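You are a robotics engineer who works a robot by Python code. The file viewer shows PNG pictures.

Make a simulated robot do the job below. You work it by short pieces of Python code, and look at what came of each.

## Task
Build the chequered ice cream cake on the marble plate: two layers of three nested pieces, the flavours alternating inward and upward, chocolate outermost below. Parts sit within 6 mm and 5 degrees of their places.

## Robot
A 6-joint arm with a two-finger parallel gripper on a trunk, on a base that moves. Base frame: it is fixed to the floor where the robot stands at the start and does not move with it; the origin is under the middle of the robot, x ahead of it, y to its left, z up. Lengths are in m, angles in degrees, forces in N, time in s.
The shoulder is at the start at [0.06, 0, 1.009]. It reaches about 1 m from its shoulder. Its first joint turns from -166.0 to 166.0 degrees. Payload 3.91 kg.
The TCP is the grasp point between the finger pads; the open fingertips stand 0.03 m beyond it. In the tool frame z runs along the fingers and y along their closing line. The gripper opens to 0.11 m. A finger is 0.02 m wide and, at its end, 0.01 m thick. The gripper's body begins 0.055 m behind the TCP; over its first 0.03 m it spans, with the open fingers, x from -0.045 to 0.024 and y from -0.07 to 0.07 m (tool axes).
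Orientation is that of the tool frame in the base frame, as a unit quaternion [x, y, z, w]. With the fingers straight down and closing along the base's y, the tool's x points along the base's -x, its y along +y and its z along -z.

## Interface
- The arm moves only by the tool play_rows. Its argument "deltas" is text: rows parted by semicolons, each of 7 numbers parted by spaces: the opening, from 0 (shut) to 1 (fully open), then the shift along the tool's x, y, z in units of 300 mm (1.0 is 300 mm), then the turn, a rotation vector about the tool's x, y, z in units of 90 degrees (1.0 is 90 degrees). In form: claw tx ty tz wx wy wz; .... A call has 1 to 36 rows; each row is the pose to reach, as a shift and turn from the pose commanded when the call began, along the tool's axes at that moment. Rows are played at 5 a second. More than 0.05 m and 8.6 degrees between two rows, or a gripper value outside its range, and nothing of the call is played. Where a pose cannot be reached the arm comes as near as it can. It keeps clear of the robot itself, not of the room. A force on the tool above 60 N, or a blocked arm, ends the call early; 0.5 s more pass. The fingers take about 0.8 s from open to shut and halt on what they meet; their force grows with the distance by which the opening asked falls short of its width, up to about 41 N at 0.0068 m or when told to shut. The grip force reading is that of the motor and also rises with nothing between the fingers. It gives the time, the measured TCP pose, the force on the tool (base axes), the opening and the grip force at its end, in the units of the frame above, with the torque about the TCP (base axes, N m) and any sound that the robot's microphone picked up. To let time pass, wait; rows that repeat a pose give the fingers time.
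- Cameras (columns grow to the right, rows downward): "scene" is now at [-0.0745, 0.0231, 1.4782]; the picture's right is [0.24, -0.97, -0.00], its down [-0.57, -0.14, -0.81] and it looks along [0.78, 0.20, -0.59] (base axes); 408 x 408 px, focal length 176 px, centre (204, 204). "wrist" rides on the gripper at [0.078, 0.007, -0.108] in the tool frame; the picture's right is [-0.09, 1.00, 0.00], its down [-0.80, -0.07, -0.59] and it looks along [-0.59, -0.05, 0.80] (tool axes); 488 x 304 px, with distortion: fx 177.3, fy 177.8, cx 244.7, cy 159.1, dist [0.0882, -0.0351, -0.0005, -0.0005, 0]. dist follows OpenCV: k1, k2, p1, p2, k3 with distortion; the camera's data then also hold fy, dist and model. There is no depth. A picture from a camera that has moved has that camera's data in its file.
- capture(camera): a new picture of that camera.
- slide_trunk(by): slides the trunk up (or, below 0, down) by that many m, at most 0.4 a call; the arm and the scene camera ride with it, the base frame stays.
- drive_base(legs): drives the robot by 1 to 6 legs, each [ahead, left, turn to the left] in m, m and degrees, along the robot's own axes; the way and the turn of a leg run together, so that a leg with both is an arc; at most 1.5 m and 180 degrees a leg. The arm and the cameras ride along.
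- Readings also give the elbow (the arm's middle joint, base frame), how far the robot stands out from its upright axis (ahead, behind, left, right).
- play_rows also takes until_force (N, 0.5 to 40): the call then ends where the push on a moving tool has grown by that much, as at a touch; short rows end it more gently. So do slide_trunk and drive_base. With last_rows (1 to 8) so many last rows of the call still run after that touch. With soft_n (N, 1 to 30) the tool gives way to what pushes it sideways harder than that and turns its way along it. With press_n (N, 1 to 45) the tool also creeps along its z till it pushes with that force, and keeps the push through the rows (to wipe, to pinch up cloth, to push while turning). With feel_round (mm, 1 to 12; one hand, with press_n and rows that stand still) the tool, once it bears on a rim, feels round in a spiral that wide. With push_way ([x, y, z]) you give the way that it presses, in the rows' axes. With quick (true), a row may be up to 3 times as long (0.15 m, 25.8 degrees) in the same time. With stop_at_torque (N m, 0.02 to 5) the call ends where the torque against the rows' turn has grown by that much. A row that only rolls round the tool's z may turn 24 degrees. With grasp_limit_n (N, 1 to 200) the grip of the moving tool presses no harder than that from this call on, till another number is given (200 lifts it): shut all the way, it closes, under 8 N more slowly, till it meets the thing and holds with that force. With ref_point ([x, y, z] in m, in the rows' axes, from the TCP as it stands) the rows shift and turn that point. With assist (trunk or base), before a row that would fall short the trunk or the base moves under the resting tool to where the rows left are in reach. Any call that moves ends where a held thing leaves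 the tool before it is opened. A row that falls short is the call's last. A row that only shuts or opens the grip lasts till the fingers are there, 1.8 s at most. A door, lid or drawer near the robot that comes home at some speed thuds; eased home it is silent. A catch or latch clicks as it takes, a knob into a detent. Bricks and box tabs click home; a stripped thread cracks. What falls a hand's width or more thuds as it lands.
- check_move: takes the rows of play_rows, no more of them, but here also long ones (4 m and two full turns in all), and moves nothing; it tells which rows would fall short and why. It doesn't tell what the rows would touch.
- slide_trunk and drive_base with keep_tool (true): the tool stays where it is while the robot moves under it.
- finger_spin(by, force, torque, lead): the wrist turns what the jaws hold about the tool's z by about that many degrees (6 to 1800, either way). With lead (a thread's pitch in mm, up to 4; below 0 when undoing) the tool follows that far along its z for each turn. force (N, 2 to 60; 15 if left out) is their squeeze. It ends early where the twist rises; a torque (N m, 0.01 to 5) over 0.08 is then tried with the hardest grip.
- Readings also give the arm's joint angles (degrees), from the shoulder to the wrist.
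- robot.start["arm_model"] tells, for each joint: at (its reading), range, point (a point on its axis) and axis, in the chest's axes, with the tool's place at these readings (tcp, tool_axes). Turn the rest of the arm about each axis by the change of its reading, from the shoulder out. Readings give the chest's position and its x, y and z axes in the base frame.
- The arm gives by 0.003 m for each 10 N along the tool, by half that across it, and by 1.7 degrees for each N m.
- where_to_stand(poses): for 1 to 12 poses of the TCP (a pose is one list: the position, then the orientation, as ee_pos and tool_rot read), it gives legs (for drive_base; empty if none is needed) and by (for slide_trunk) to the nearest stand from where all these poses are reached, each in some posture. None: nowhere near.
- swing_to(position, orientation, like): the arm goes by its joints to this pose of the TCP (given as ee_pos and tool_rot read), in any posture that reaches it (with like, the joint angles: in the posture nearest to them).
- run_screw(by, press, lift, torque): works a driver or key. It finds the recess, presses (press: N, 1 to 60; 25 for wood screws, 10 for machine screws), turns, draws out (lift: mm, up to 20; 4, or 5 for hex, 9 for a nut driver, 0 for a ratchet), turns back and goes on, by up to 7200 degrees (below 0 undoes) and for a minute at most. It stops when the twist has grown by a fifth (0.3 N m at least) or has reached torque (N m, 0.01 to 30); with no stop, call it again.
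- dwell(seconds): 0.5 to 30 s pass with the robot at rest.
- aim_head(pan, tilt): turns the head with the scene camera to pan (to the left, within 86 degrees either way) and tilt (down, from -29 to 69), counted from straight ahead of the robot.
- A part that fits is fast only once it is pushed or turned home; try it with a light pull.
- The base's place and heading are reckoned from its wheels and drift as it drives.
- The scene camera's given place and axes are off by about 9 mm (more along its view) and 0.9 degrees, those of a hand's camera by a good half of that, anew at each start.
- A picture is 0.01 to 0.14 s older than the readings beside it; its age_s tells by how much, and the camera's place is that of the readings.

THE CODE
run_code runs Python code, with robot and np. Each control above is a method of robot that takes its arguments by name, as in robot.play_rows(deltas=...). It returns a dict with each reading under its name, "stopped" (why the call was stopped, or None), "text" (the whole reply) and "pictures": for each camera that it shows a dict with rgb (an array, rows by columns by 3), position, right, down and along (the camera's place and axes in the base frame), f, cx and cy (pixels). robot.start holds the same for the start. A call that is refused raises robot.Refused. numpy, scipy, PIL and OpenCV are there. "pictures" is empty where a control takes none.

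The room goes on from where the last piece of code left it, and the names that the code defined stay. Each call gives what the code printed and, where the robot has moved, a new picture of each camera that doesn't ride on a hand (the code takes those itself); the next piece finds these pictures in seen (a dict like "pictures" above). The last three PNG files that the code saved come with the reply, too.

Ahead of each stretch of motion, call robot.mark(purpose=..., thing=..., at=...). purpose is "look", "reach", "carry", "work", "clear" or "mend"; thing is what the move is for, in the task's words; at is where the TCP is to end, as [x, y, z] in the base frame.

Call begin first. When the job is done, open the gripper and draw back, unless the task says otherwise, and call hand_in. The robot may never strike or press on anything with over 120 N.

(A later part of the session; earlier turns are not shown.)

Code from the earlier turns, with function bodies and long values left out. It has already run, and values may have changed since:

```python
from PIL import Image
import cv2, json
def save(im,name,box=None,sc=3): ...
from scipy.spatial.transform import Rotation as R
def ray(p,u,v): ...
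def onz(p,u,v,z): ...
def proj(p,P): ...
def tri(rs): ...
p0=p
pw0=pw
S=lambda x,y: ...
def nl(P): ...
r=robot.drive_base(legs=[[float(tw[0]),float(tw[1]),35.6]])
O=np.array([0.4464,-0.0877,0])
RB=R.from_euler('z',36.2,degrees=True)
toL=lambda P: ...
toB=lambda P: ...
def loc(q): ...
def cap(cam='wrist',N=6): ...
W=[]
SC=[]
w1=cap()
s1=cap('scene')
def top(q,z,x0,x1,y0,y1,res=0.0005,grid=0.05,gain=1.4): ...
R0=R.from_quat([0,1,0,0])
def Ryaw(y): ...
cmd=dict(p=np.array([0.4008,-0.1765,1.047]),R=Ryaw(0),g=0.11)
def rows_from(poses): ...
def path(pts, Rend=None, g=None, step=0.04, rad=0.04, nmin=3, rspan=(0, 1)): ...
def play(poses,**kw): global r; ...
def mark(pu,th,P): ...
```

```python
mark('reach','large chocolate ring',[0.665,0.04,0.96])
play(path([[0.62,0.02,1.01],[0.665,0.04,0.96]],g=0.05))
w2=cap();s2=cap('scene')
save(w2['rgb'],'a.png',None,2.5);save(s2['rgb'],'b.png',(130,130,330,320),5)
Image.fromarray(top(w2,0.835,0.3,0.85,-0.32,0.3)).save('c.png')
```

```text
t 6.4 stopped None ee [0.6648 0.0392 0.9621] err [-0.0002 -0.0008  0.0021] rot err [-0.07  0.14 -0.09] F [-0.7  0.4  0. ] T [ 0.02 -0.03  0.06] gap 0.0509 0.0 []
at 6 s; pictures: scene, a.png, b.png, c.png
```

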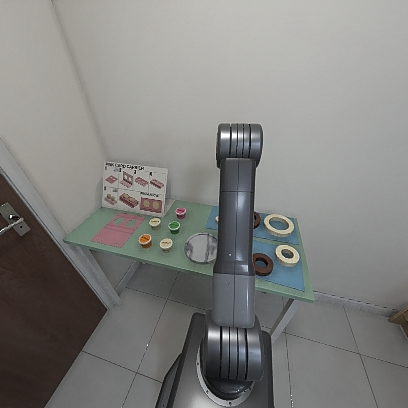

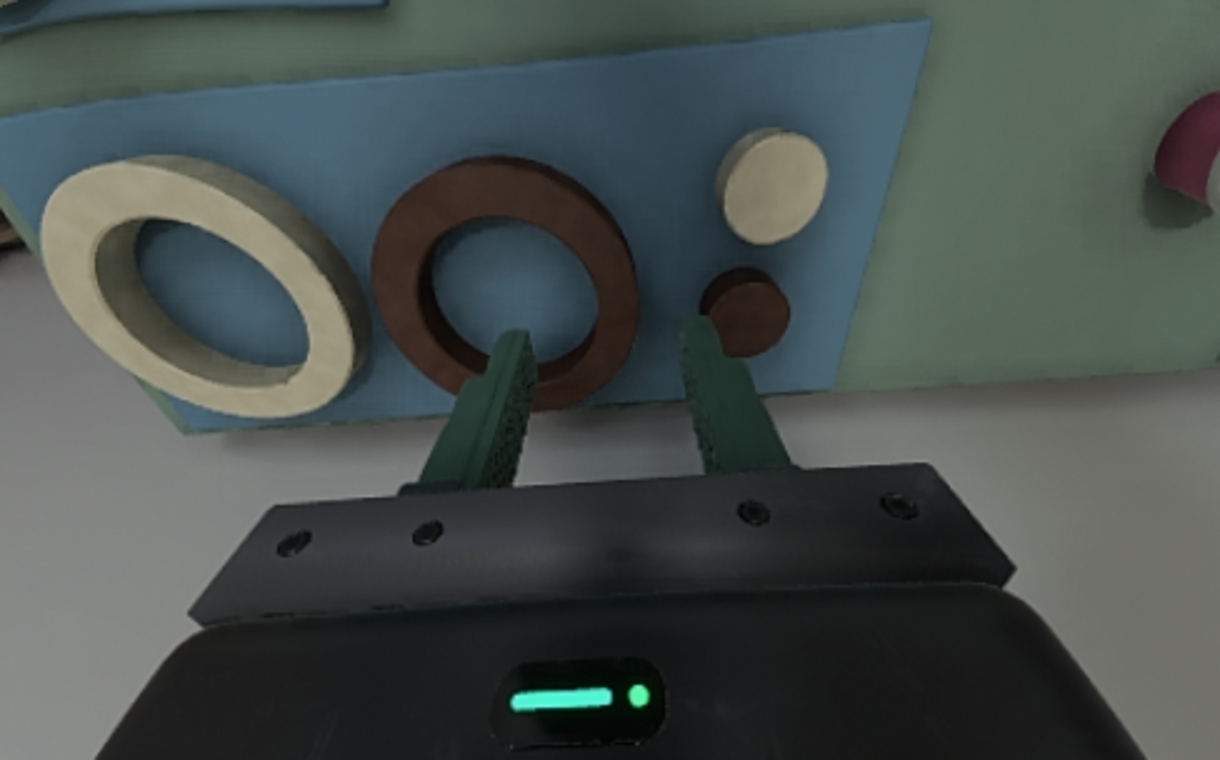

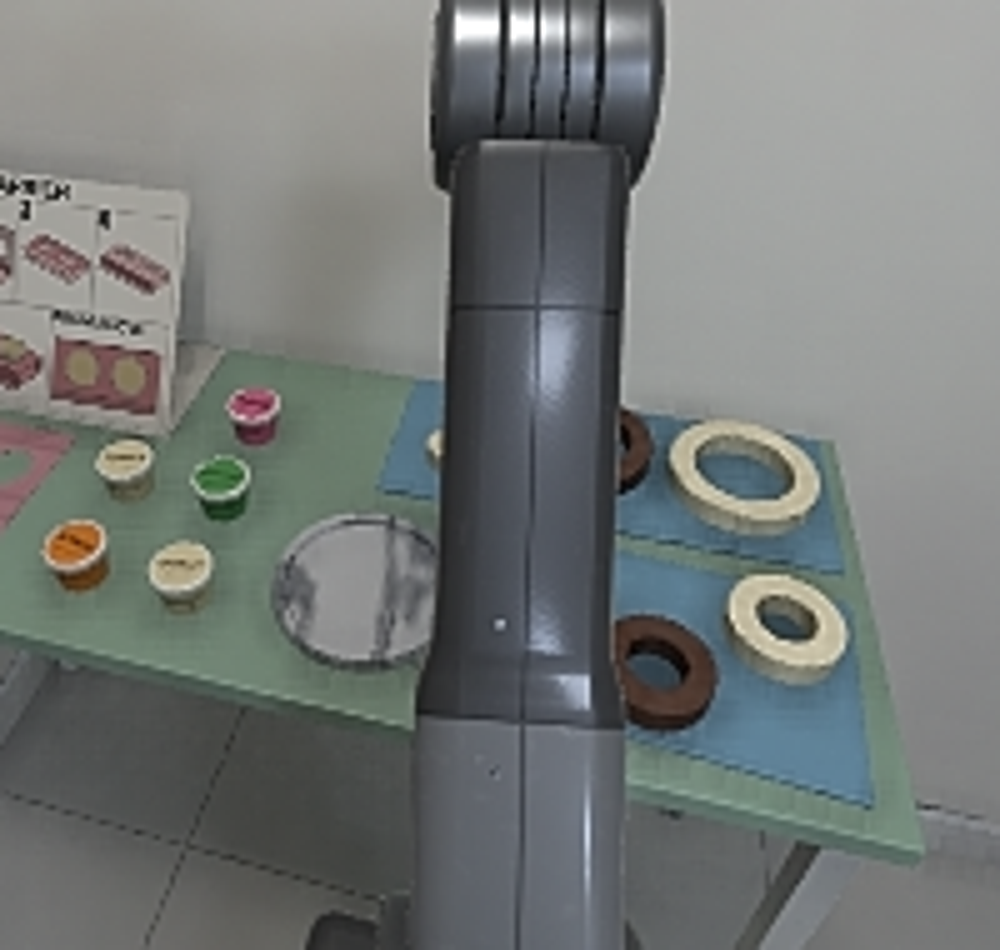

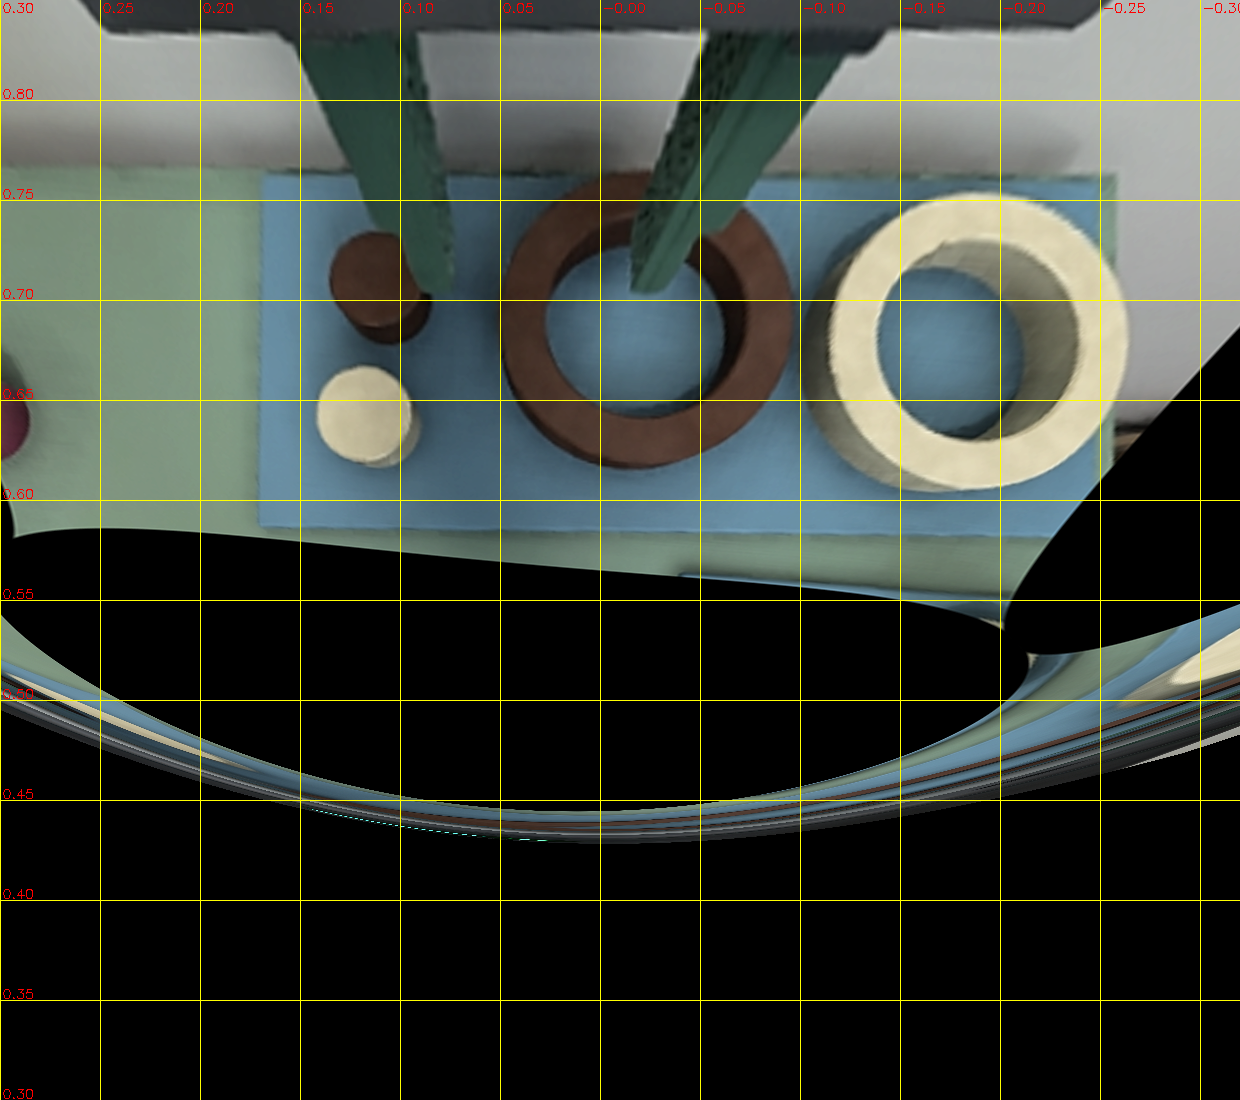

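```python
from scipy.optimize import least_squares
from scipy.ndimage import map_coordinates
CP=np.array([0.078,0.0075,-0.108])
CR=np.array([pw0['right'],pw0['down'],pw0['along']]).T
CR=R.from_matrix(R.from_quat(robot.start['tool_rot']).inv().as_matrix()@CR)
def camR(q): return R.from_matrix(np.array([q['right'],q['down'],q['along']]).T)
for q in W: print(q['rot'].inv().apply(q['position']-q['ee']),np.degrees((q['rot'].inv()*camR(q)*CR.inv()).as_rotvec()))
def toolpose(q):
    Rt=camR(q)*CR.inv();return q['position']-Rt.apply(CP),Rt
def corr(q,c):
    # c: shift (tool axes), turn (tool axes)
    P,Rt=toolpose(q);q=dict(q)
    q['position']=P+Rt.apply(CP+c[:3]);M=(Rt*R.from_rotvec(c[3:6])*CR).as_matrix()
    q['right'],q['down'],q['along']=M.T;return q
def show(q,name,curves=(),box=(0,0,488,304),sc=2.5,pts=(),gain=1.5):
    im=Image.fromarray(np.clip(q['rgb']*gain,0,255).astype(np.uint8)).crop(box);im=np.array(im.resize((int(im.width*sc),int(im.height*sc)),Image.BICUBIC))
    for uv in curves:
        cv2.polylines(im,[(((uv+0.5-box[:2])*sc-0.5)*16).astype(np.int32)],False,(255,0,0),1,cv2.LINE_AA,4)
    for uv in pts:
        for u in uv: cv2.circle(im,tuple(int(k) for k in ((u+0.5-box[:2])*sc-0.5)*16),20,(0,255,255),-1,cv2.LINE_AA,4)
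    Image.fromarray(im).save(name)
def fing(q,c):
    P,Rt=toolpose(q);out=[]
    for s_ in(-1,1):
        y=s_*q['gap']/2
        out.append(proj(corr(q,c),P+Rt.apply([[.01,y,-.03],[.01,y,.03],[.01,y+s_*.01,.03],[.01,y,.03],[-.01,y,.03],[-.01,y,-.03]])))
    return out
show(w1,'a.png',fing(w1,np.zeros(6)),(120,110,380,210),5,gain=2.)
show(w2,'b.png',fing(w2,np.zeros(6)),(160,110,330,210),8,gain=2.)
```

```text
[ 0.077   0.0078 -0.1076] [ 0.0678 -0.1392  0.1467]
[ 0.0784  0.0067 -0.1074] [0.1252 0.035  0.277 ]
at 6 s; pictures: a.png, b.png
```

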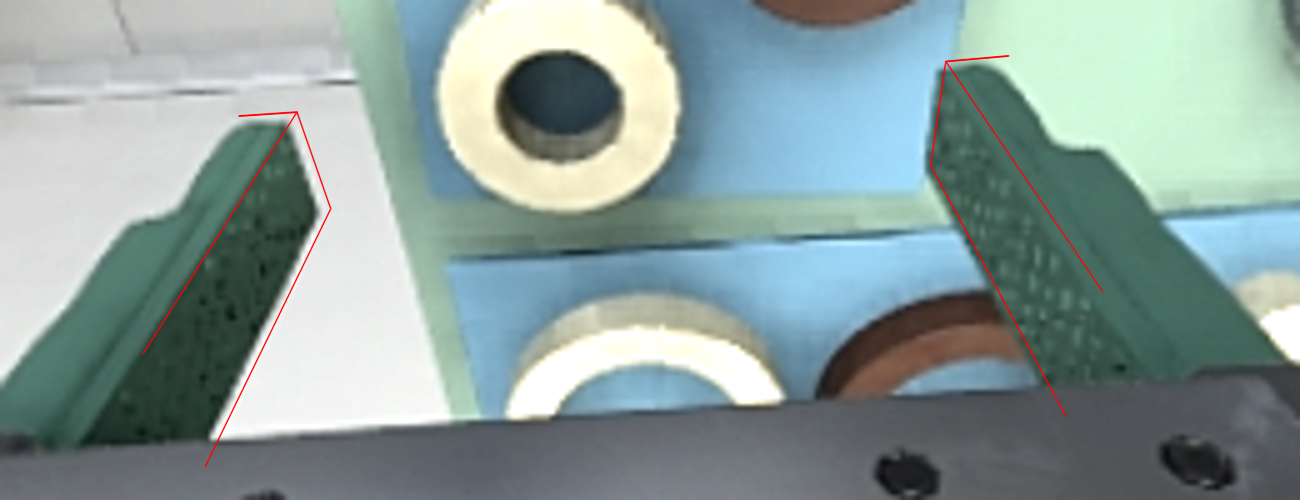

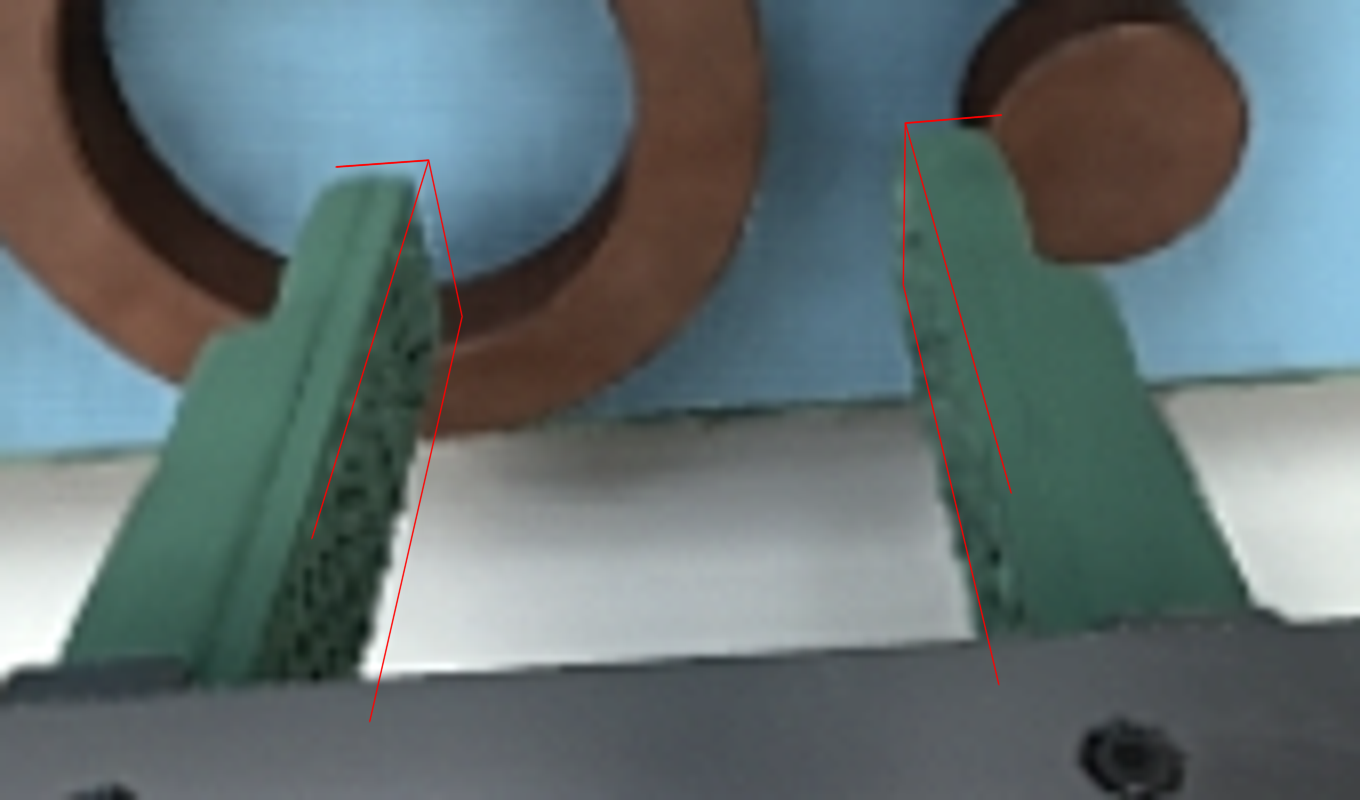

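```python
M=dict(c0=0,c1=0,c2=0,c3=0,c4=0,c5=0,zt=0.835,h=0.024,RLo=.074,RLi=.0505,RMo=.0485,RMi=.0255,RCo=.0235,
 cLx=.691,cLy=-.023,vLx=.68,vLy=-.189,cMx=.415,cMy=-.099,vMx=.488,vMy=-.21,cCx=.711,cCy=.111,vCx=.643,vCy=.118)
FO=[(0.1099,[[.01,-1,176.5,134.1],[-.01,-1,183.1,152.1],[.01,1,307.5,123.1],[-.01,1,304.7,142.5]]),(0.0509,[[.01,-1,211.1,131.6],[-.01,-1,214.9,149.8],[.01,1,271.8,125.5],[-.01,1,271.6,145.1]])]
cvec=lambda M:np.array([M['c%d'%i] for i in range(6)])
def cam(M,i):
    q=corr(W[i],cvec(M))
    if 'w%d_0'%i in M:
        d=np.array([M['w%d_%d'%(i,j)] for j in range(6)]);q['position']=q['position']+d[:3];Rr=R.from_rotvec(d[3:])
        for k in('right','down','along'):q[k]=Rr.apply(q[k])
    return q
def circ(M,ob,io,tb):
    z=M.get(ob+'z',M['zt'])
    if ob[1]=='P': return M[ob+'x'],M[ob+'y'],z-(M['hP'+io] if tb=='b' else 0),M['RP'+io]
    return M[ob+'x'],M[ob+'y'],z-(M['h'] if tb=='b' else 0),M['R'+ob[1]+io]
def cpts(M,ob,io,tb,t):
    x,y,z,rr=circ(M,ob,io,tb)
    P=np.c_[x+rr*np.cos(t),y+rr*np.sin(t),np.full(len(t),z)]
    if ob+'a' in M:
        c=np.array([x,y,M[ob+'z']]);P=R.from_rotvec([M[ob+'a'],M[ob+'b'],0]).apply(P-c)+c
    return P
def gmask(q):
    m=np.zeros((304,488),np.uint8)
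    cv2.fillPoly(m,[np.array([[35,304],[72,245],[85,210],[104,194],[385,178],[416,226],[465,304]])],1)
    P,Rt=toolpose(q);qq=corr(q,cvec(M))
    for s_ in(-1,1):
        y=s_*q['gap']/2
        for z1,th in((.03,.011),(0.012,.018)):
            pts=[[x,y+s_*t,z] for x in(-.011,.011) for t in(0,th) for z in(z1,-.05)]
            cv2.fillConvexPoly(m,cv2.convexHull(proj(qq,P+Rt.apply(pts)).round().astype(np.int32)),1)
    return cv2.dilate(m,np.ones((7,7),np.uint8))>0
def visible(M,C,P,obs):
    ok=np.ones(len(P),bool)
    for ob in obs:
        x,y,z,ro=circ(M,ob,'o','t');ri=M.get('R'+ob[1]+'i',-1);zb=circ(M,ob,'o','b')[2]
        for zz in np.linspace(zb,z,9):
            s_=(zz-P[:,2])/(C[2]-P[:,2]);Q=P+(C-P)*s_[:,None];d=np.hypot(Q[:,0]-x,Q[:,1]-y)
            mg=0.003*min(1,(zz-zb)/(z-zb))
            ok&=~((zz>P[:,2]+0.004)&(d<ro+mg)&(d>ri-mg))
    return ok
def edges(M,i,ob,io,tb,obs,rng=2.5,thr=5):
    q=cam(M,i);rr=circ(M,ob,io,tb)[3]
    t=np.linspace(0,2*np.pi,int(rr*1300),endpoint=False);P=cpts(M,ob,io,tb,t)
    uv=proj(q,P);tg=proj(q,cpts(M,ob,io,tb,t+.001))-uv;tg/=np.linalg.norm(tg,axis=1)[:,None];nn=np.c_[tg[:,1],-tg[:,0]]
    D=P-q['position'];ok=visible(M,q['position'],P,obs)&(D@q['along']/np.linalg.norm(D,axis=1)>0.55)&(uv[:,0]>4)&(uv[:,0]<483)&(uv[:,1]>4)&(uv[:,1]<299)
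    # skip where the top and bottom edges nearly merge
    uv2=proj(q,cpts(M,ob,io,'b' if tb=='t' else 't',t));sep=np.abs(((uv2-uv)*nn).sum(1))
    facing=((np.cos(t)*-D[:,0]+np.sin(t)*-D[:,1])*(1 if io=='o' else -1))>0
    ok&=~(facing&(sep<3))
    if tb=='b': ok&=facing
    gm=gmask(W[i]);im=np.sqrt(W[i]['rgb'].astype(float))*16;out=[]
    ss=np.arange(-rng-.5,rng+.51,.125)
    for k in np.where(ok)[0]:
        if gm[int(round(uv[k,1])),int(round(uv[k,0]))]:continue
        L=uv[k]+ss[:,None]*nn[k]
        v=cv2.remap(im.astype(np.float32),L[None,:,0].astype(np.float32),L[None,:,1].astype(np.float32),cv2.INTER_CUBIC)[0]
        g=np.linalg.norm(v[8:]-v[:-8],axis=1);j=g.argmax()
        if 0<j<len(g)-1 and g[j]>thr: out.append((t[k],*L[j+4],*nn[k]))
    return np.array(out)
VIEWS={0:['cL','vL','cM','vM','vC'],1:['cL','vL','cC','vC']}
SKIP=set()
def collect(M,views,rng):
    E=[]
    for i,obs in views.items():
        for ob in obs:
            for io in('o',) if ob[1]=='C' else('o','i'):
                for tb in'tb':
                    if (i,ob,io+tb) in SKIP or (i,ob) in SKIP: continue
                    e=edges(M,i,ob,io,tb,obs,rng)
                    if len(e)>2:E.append((i,ob,io,tb,e))
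    return E
PRI=[]
def solve(M,E,free):
    def res(x):
        m=dict(M);m.update(zip(free,x));cs={i:cam(m,i) for i in set(e[0] for e in E)};o=[]
        for i,ob,io,tb,e in E:
            d=((proj(cs[i],cpts(m,ob,io,tb,e[:,0]))-e[:,1:3])*e[:,3:5]).sum(1)
            o.append(d/(1+(d/0.5)**2)**.25/0.6)
        q=corr(W[0],cvec(m));P,Rt=toolpose(W[0])
        for g,L in FO:
            L=np.array(L);o.append((proj(q,P+Rt.apply(np.c_[L[:,0],L[:,1]*g/2,np.full(len(L),.03)]))-L[:,2:]).ravel()/0.8)
        o.append(cvec(m)/np.array([.004]*3+[.008]*3))
        o.append([m[k]/(.0005 if int(k[-1])<3 else .002) for k in free if k[0]=='w'])
        o.append([f(m) for f in PRI])
        return np.concatenate(o)
    s=least_squares(res,[M[k] for k in free],x_scale=0.001,diff_step=None,max_nfev=25)
    M.update(zip(free,s.x));sd=np.sqrt(np.diag(np.linalg.pinv(s.jac.T@s.jac)))
    return dict(zip(free,sd)),np.sqrt(np.mean(s.fun**2))*0.6
def addview(i):
    for j in range(6):M.setdefault('w%d_%d'%(i,j),0.)
def report(sd): print('  '.join('%s %.1f(%.1f)'%(k,M[k]*1000,sd[k]*1000) for k in sd if k[0]!='w'))
def overlay(i,name,box=(0,0,488,304),sc=2.5,obs=None,gain=1.5):
    t=np.linspace(0,2*np.pi,100);q=cam(M,i)
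    show(W[i],name,[proj(q,cpts(M,ob,io,'t',t)) for ob in (obs or VIEWS[i]) for io in(('o',) if ob[1]=='C' else 'oi')],box,sc,[e[4][:,1:3] for e in E if e[0]==i],gain)
addview(0);addview(1)
for rng in(3,2,1.5):
    E=collect(M,VIEWS,rng);sd,rms=solve(M,E,list(M));print(rms)
report(sd);overlay(0,'a.png',(190,30,420,210),5);overlay(1,'b.png',(0,30,350,190),4)
```

```text
0.2893100756272371
0.23803238214916408
0.23062139591261574
c0 -0.9(0.6)  c1 0.4(0.5)  c2 1.5(0.8)  c3 -6.7(2.0)  c4 4.9(2.6)  c5 -0.3(3.4)  zt 831.6(1.5)  h 24.8(0.2)  RLo 73.9(0.4)  RLi 50.3(0.3)  RMo 48.8(0.2)  RMi 25.6(0.2)  RCo 24.0(0.2)  cLx 692.3(1.0)  cLy -20.9(0.7)  vLx 679.9(1.2)  vLy -186.6(1.2)  cMx 414.1(0.7)  cMy -96.8(0.8)  vMx 487.5(0.9)  vMy -207.4(0.9)  cCx 712.0(1.3)  cCy 114.5(1.0)  vCx 643.7(1.0)  vCy 121.1(0.9)
at 6 s; pictures: a.png, b.png
```

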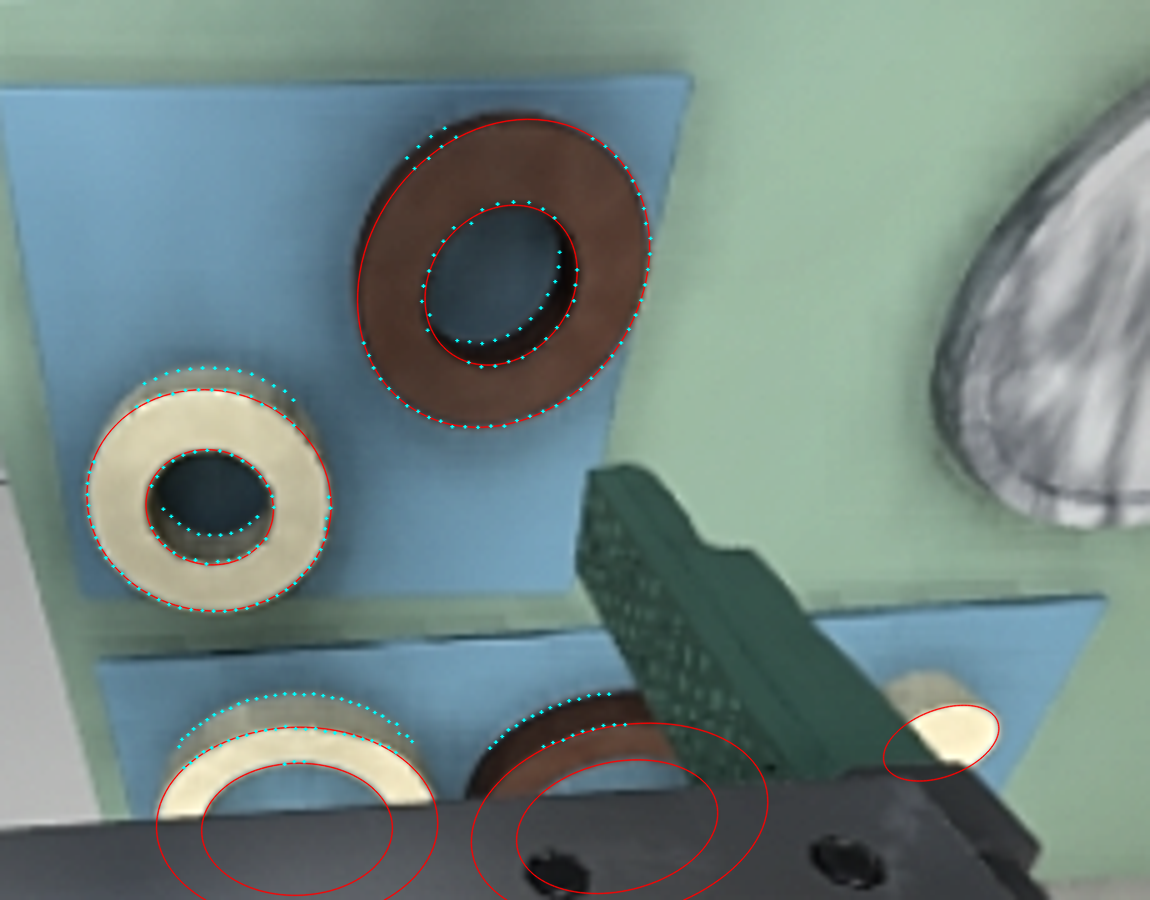

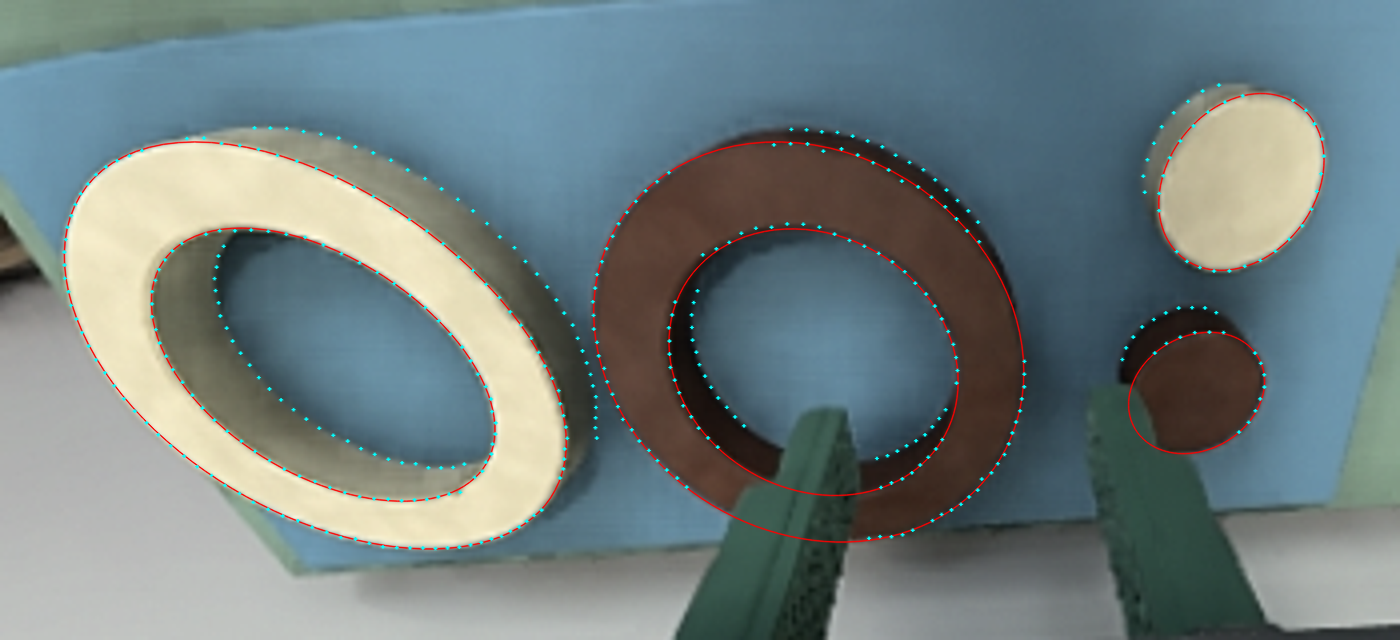

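```python
M.update(pPx=0.453,pPy=0.162,pPz=0.821,RPo=0.088,RPi=0.078,hPo=0.016,hPi=0.007)
VIEWS[0].append('pP')
fr=['pPx','pPy','RPo','RPi','hPo','hPi']
for rng in(3,2,2,1.5):
    E=collect(M,{0:['pP']},rng);sd,rms=solve(M,E,fr);print(rms)
report(sd);overlay(0,'a.png',(360,20,488,150),8)
```

```text
0.47306272400803245
0.3350861495440704
0.3315941659642699
0.28984903756474123
pPx 450.9(0.2)  pPy 161.7(0.2)  RPo 86.6(0.2)  RPi 77.5(0.2)  hPo 18.2(0.5)  hPi 0.5(0.0)
at 6 s; pictures: a.png
```

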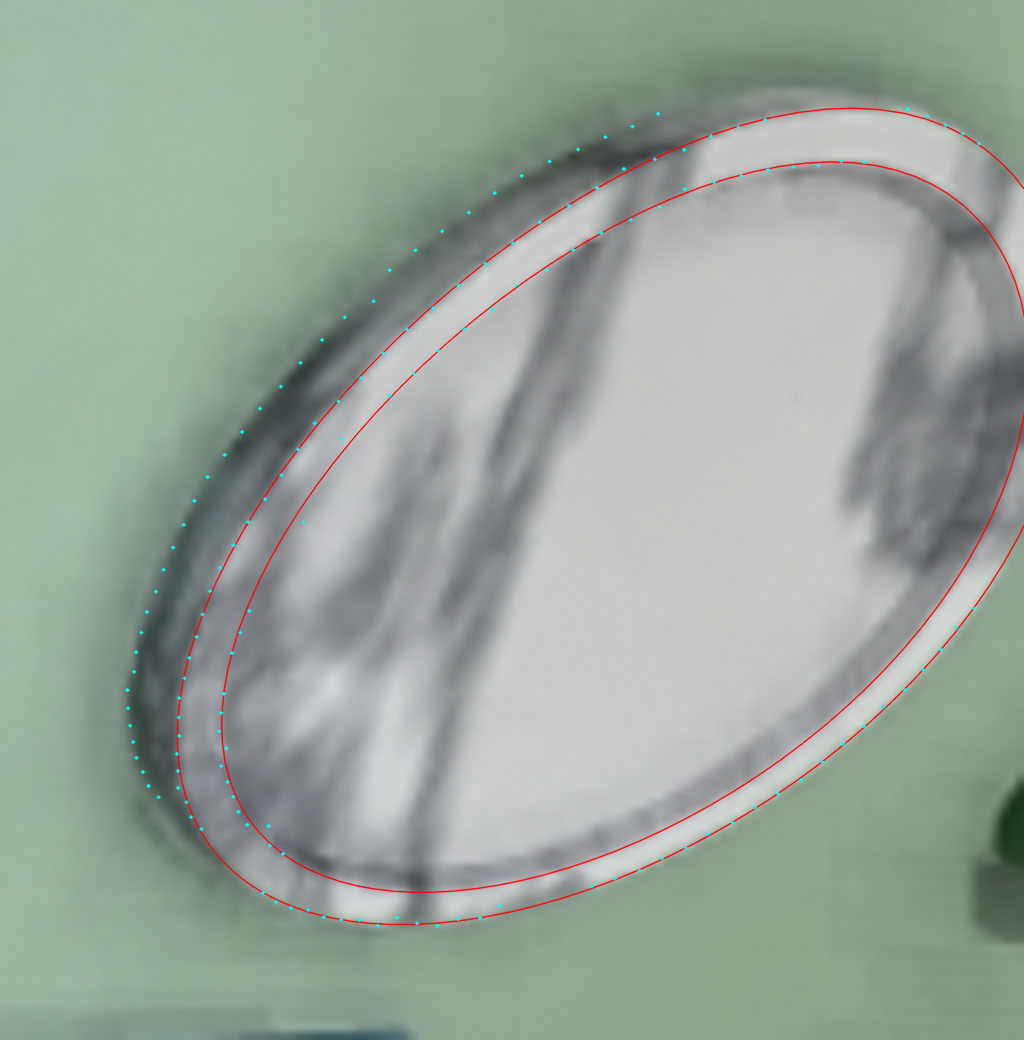

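```python
M['hPi']=0.006
print(toolpose(w1)[0],toolpose(w2)[0],cmd['p'])
T=np.array([0.6923,0.0415,0.8465])
mark('reach','large chocolate ring',T)
play(path([T+[0,0,0.06],T],g=0.045,step=0.025))
w3=cap();print(toolpose(w3)[0]);addview(2);VIEWS[2]=['cL','cC','vC','vL']
for i in range(40): SKIP.add((i,'pP','ib'))
fr=[k for k in M if k not in('pPz','hPi')]
for rng in(3,2,1.5):
    E=collect(M,VIEWS,rng);sd,rms=solve(M,E,fr);print(rms)
report(sd);overlay(2,'a.png')
```

```text
[ 0.4011 -0.1764  1.0474] [0.6643 0.0379 0.9615] [0.665 0.04  0.96 ]
t 8.0 stopped None ee [0.6911 0.0415 0.8486] err [-0.0012  0.      0.0021] rot err [-0.11  0.04 -0.09] F [ 0.3  0.1 -0.4] T [ 0.01 -0.02 -0.01] gap 0.0451 0.1 []
[0.6913 0.0402 0.849 ]
0.2980402548095405
0.2660021118586373
0.2468014840616752
c0 -0.6(0.5)  c1 0.1(0.4)  c2 1.7(0.8)  c3 -7.9(1.5)  c4 2.4(1.8)  c5 -1.5(3.0)  zt 833.0(1.1)  h 24.8(0.2)  RLo 73.6(0.3)  RLi 50.1(0.2)  RMo 48.7(0.2)  RMi 25.5(0.2)  RCo 23.9(0.1)  cLx 692.4(0.7)  cLy -20.6(0.5)  vLx 680.0(0.9)  vLy -185.3(1.0)  cMx 414.6(0.7)  cMy -96.6(0.7)  vMx 488.0(0.8)  vMy -206.8(0.8)  cCx 712.0(0.9)  cCy 114.4(0.6)  vCx 643.8(0.7)  vCy 120.8(0.6)  pPx 451.5(1.0)  pPy 163.0(1.5)  RPo 86.9(0.4)  RPi 77.8(0.4)  hPo 18.3(0.5)
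at 8 s; pictures: scene, a.png
```

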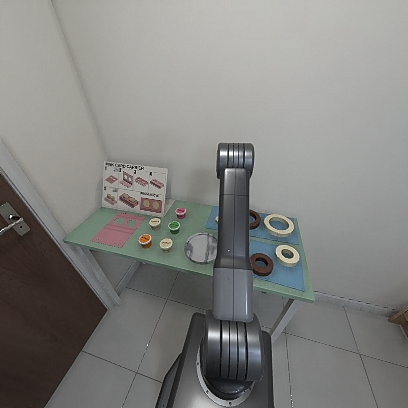

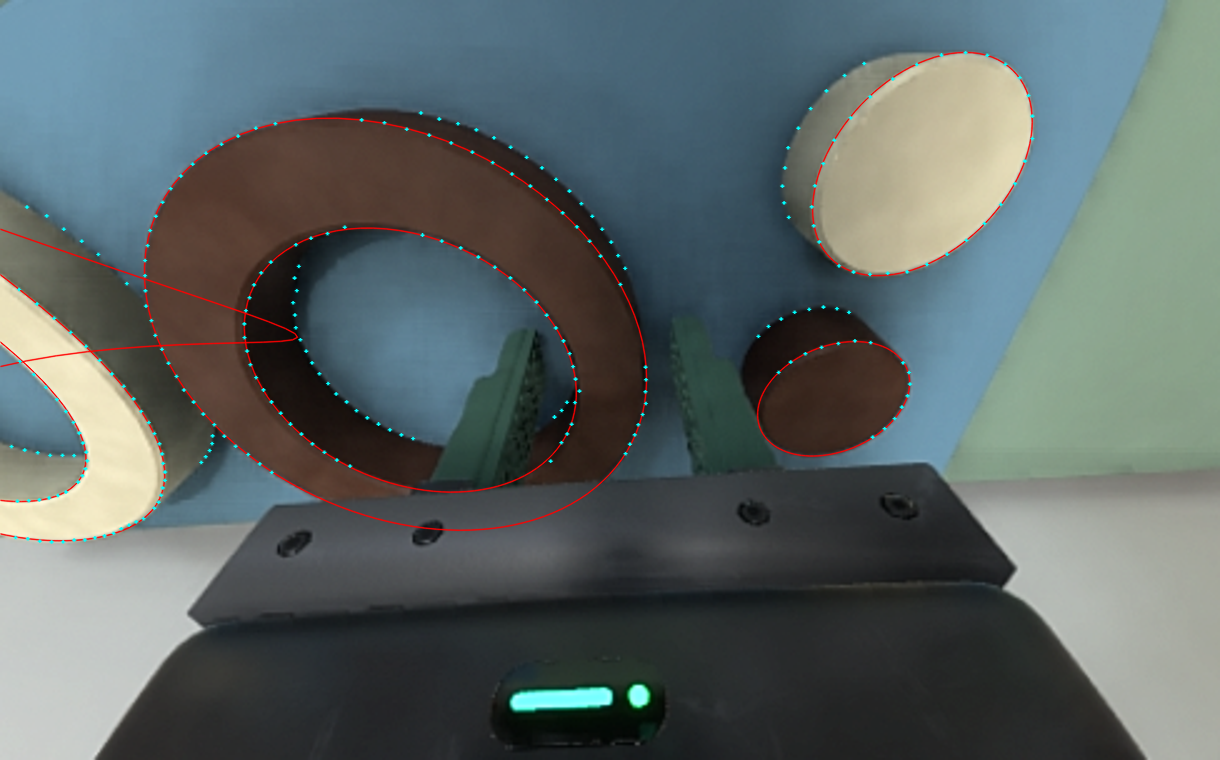

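```python
T=cmd['p']+[0.001,0,-0.002]
play([(T,cmd['R'],0.035),(T,cmd['R'],0.0),(T,cmd['R'],0.0)],grasp_limit_n=28)
mark('carry','large chocolate ring',[0.4515,0.225,0.85])
play(path([T+[0,0,0.035],T+[-0.015,0.012,0.065]],step=0.025))
w4=cap();save(w4['rgb'],'a.png',None,2.5)
```

```text
t 9.5 stopped None ee [0.6937 0.0419 0.8444] err [ 0.0004  0.0004 -0.0001] rot err [-0.15  0.29 -0.2 ] F [-0.5 -0.2 -0.2] T [0.03 0.02 0.03] gap 0.024 26.9 []
t 10.7 stopped None ee [0.6766 0.0539 0.9094] err [-0.0017  0.0004 -0.0001] rot err [-0.04  0.25 -0.31] F [ 0.7 -1.  -1.7] T [0.09 0.01 0.02] gap 0.024 26.7 []
at 11 s; pictures: scene, a.png
```

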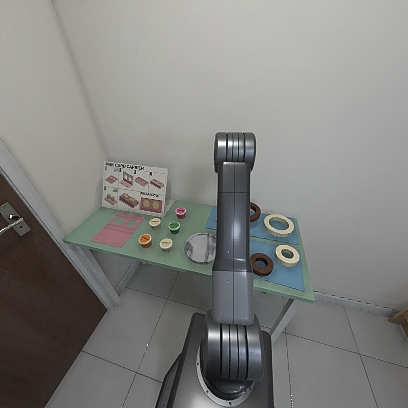

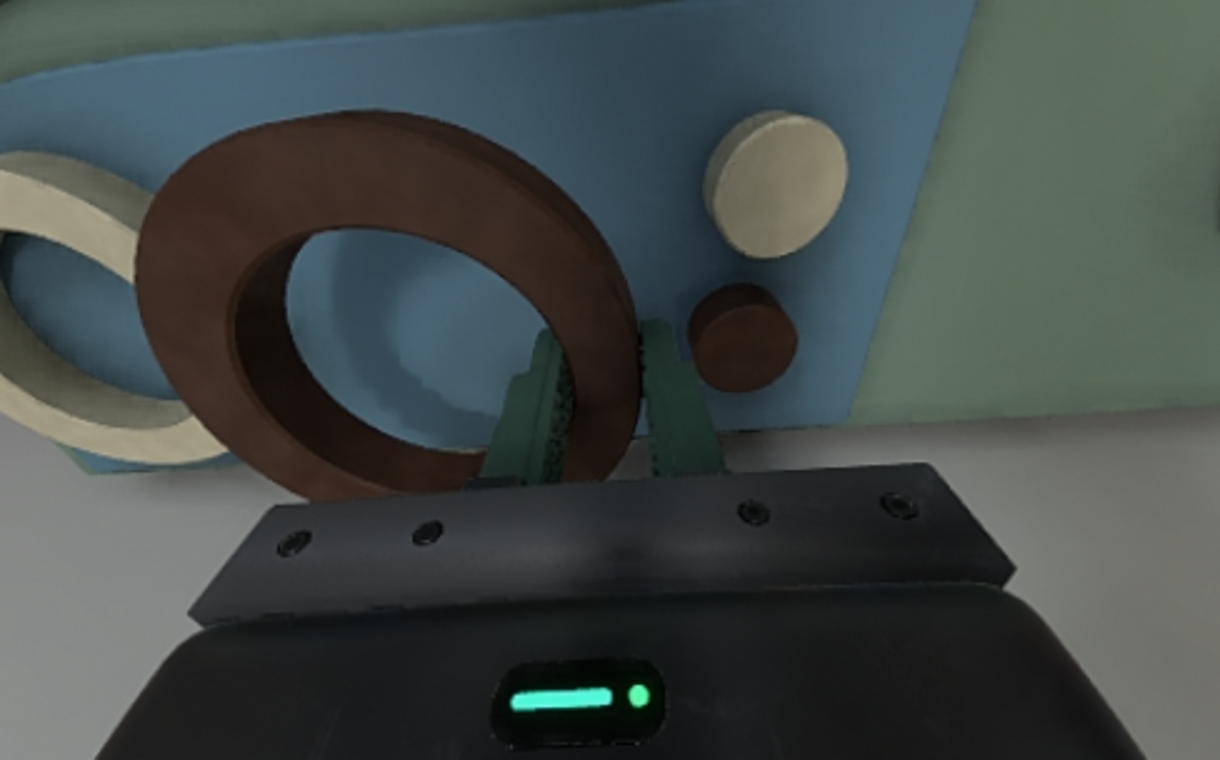

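```python
def fit_held(i,name,guess,rngs=(5,3,2,1.5)):
    global E
    addview(i);P,Rt=toolpose(W[i]);g=P+np.array(guess)
    M.update({name+'x':g[0],name+'y':g[1],name+'z':g[2],name+'a':0.,name+'b':0.})
    for rng in rngs:
        E=collect(M,{i:[name]},rng);sd,rms=solve(M,E,[name+k for k in 'xyzab'])
    off=np.array([M[name+k] for k in 'xyz'])-P
    print('held',name,'off mm',(off*1000).round(1),'tilt',np.degrees([M[name+'a'],M[name+'b']]).round(2),'rms',round(rms,2),'tool',P);return off
off=fit_held(3,'hL',[0,-0.062,-0.0115])
T=np.array([0.4515-off[0],0.163-off[1],0.89])
play(path([T+[0.04,-0.03,0.02],T],step=0.035))
w5=cap();off=fit_held(4,'iL',off);VIEWS[4]=['iL','pP']
overlay(4,'a.png');save(w5['rgb'],'b.png',None,2.5)
```

```text
held hL off mm [  1.2 -62.  -14.1] tilt [-0.01 -0.13] rms 0.24 tool [0.6759 0.0533 0.9104]
t 13.6 stopped None ee [0.4496 0.2246 0.8904] err [-0.0007 -0.0004  0.0004] rot err [ 0.11  0.33 -0.09] F [-0.2 -0.3 -0.6] T [ 0.08 -0.02 -0.01] gap 0.024 26.9 []
held iL off mm [  1.2 -62.  -14.1] tilt [-0.07 -0.45] rms 0.26 tool [0.4498 0.2239 0.8906]
at 14 s; pictures: scene, a.png, b.png
```

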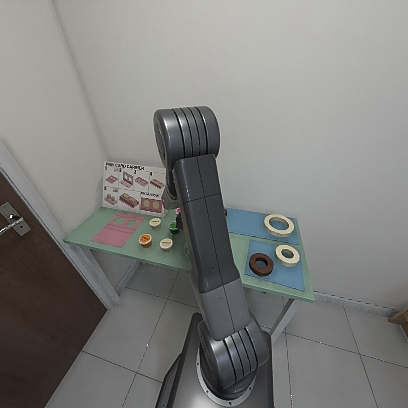

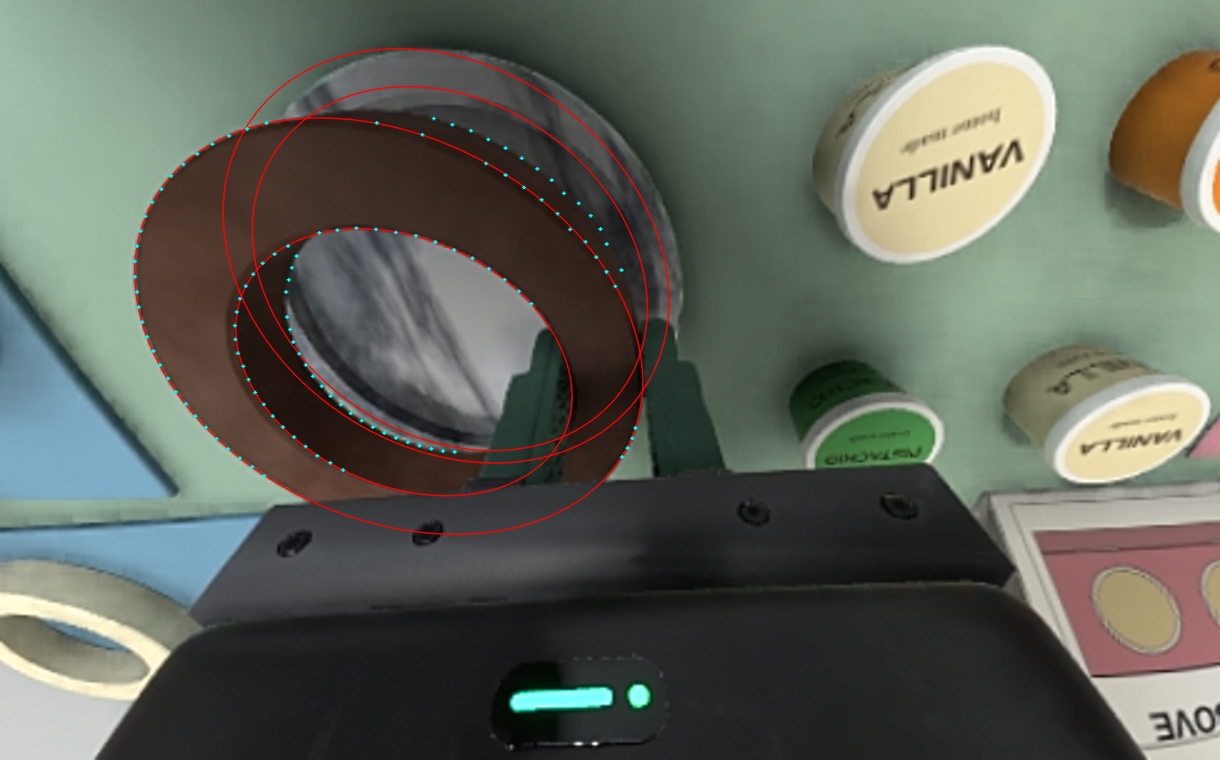

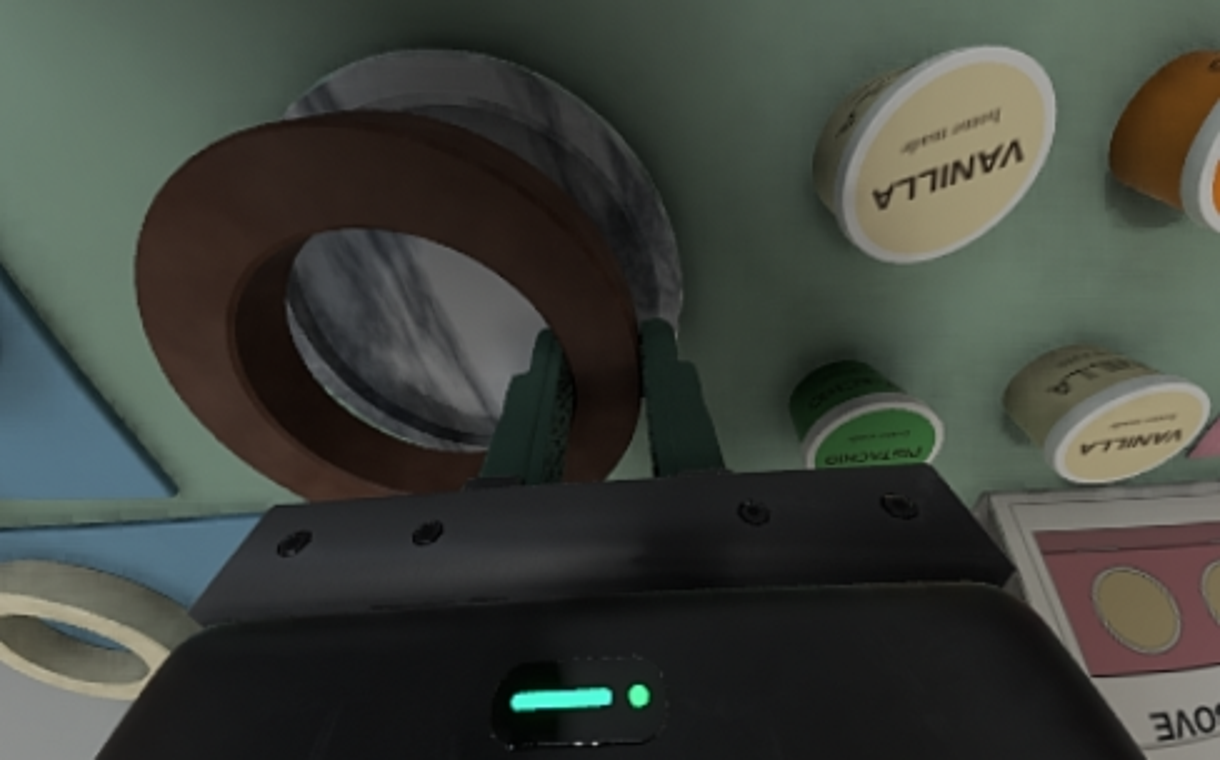

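```python
def fitc(P):
    A=np.c_[2*P[:,0],2*P[:,1],np.ones(len(P))];s=np.linalg.lstsq(A,(P[:,:2]**2).sum(1),rcond=None)[0];return s[0],s[1],np.sqrt(s[2]+s[0]**2+s[1]**2)
C0=cam(M,0)['position'];base=dict(M)
mo=np.array([(290,108),(330,73),(400,51),(470,52),(540,74),(600,115),(650,178),(675,240),(682,300)])/2.5-.5
best=None
for z in np.arange(0.808,0.822,0.001):
    k=(C0[2]-z)/(C0[2]-base['pPz']);c=C0[:2]+(np.array([base['pPx'],base['pPy']])-C0[:2])*k
    P=np.array([onz(cam(M,4),*u,z) for u in mo]);e=np.linalg.norm(P[:,:2]-c,axis=1)-base['RPo']*k
    if best is None or np.abs(e).mean()<best[0]:best=(np.abs(e).mean(),z,c,k)
print(best);_,z,c,k=best
M.update(pPx=c[0],pPy=c[1],pPz=z,RPo=base['RPo']*k,RPi=base['RPi']*k)
VIEWS[3]=['hL','cC','vC','vL']
fr=[k for k in M if k not in('hPi',)]
for rng in(3,2,1.5):
    E=collect(M,VIEWS,rng);sd,rms=solve(M,E,fr);print(rms)
report(sd);overlay(4,'a.png',(80,10,290,200),6,obs=['pP'],gain=2)
```

```text
(np.float64(0.0006458760240569406), np.float64(0.8150000000000001), array([0.4538, 0.169 ]), np.float64(1.0180355144722328))
0.3087026398867159
0.26642758819511847
0.24428422777673603
c0 -0.5(0.5)  c1 0.2(0.4)  c2 1.7(0.8)  c3 -7.7(1.3)  c4 2.1(1.5)  c5 -0.5(2.4)  zt 833.0(1.0)  h 24.7(0.1)  RLo 73.6(0.3)  RLi 50.1(0.2)  RMo 48.7(0.2)  RMi 25.5(0.2)  RCo 24.0(0.1)  cLx 692.3(0.7)  cLy -20.3(0.5)  vLx 679.9(0.8)  vLy -185.1(0.8)  cMx 414.6(0.6)  cMy -96.4(0.6)  vMx 487.8(0.8)  vMy -206.5(0.7)  cCx 711.9(0.8)  cCy 114.8(0.5)  vCx 643.8(0.6)  vCy 121.1(0.5)  pPx 453.6(0.7)  pPy 167.9(0.6)  pPz 816.5(1.1)  RPo 88.4(0.2)  RPi 78.2(0.2)  hPo 18.2(0.4)  hLx 677.4(0.6)  hLy -9.4(0.5)  hLz 896.5(0.9)  hLa -1.9(3.3)  hLb -3.7(3.4)  iLx 450.7(0.7)  iLy 162.0(0.7)  iLz 876.3(1.0)  iLa -1.0(3.8)  iLb -6.6(3.7)
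at 14 s; pictures: a.png
```

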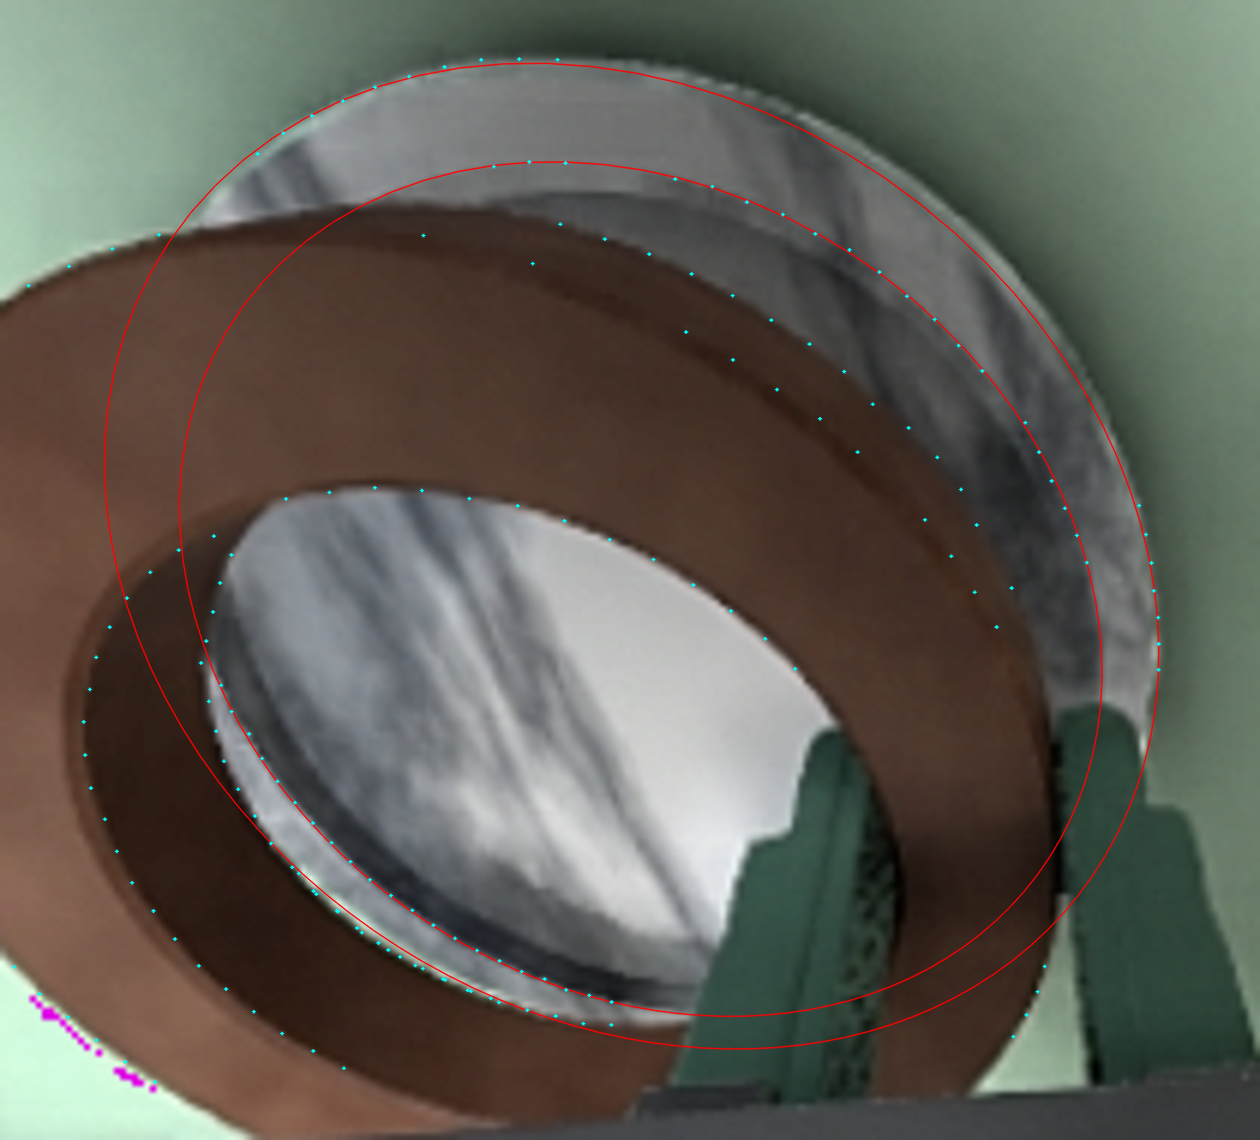

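```python
T=cmd['p']+[0.0032,0.006,0];T[2]=0.861
mark('carry','large chocolate ring',[T[0],T[1],0.85])
play(path([T],step=0.02))
w6=cap();off=fit_held(5,'jL',off);VIEWS[5]=['jL','pP']
print(M['jLx'],M['jLy'],M['jLz'])
overlay(5,'a.png',(40,0,300,210),5,obs=['pP'],gain=2.)
```

```text
t 14.7 stopped None ee [0.453  0.2309 0.8613] err [-0.0005 -0.      0.0003] rot err [ 0.11  0.33 -0.09] F [ 0.2  0.1 -1.3] T [0.09 0.01 0.03] gap 0.024 26.8 []
held jL off mm [  1.1 -61.7 -13.9] tilt [-0.03 -0.03] rms 0.27 tool [0.4524 0.2293 0.8622]
0.45346934903170955 0.1675469540154619 0.848361702674933
at 15 s; pictures: scene, a.png
```

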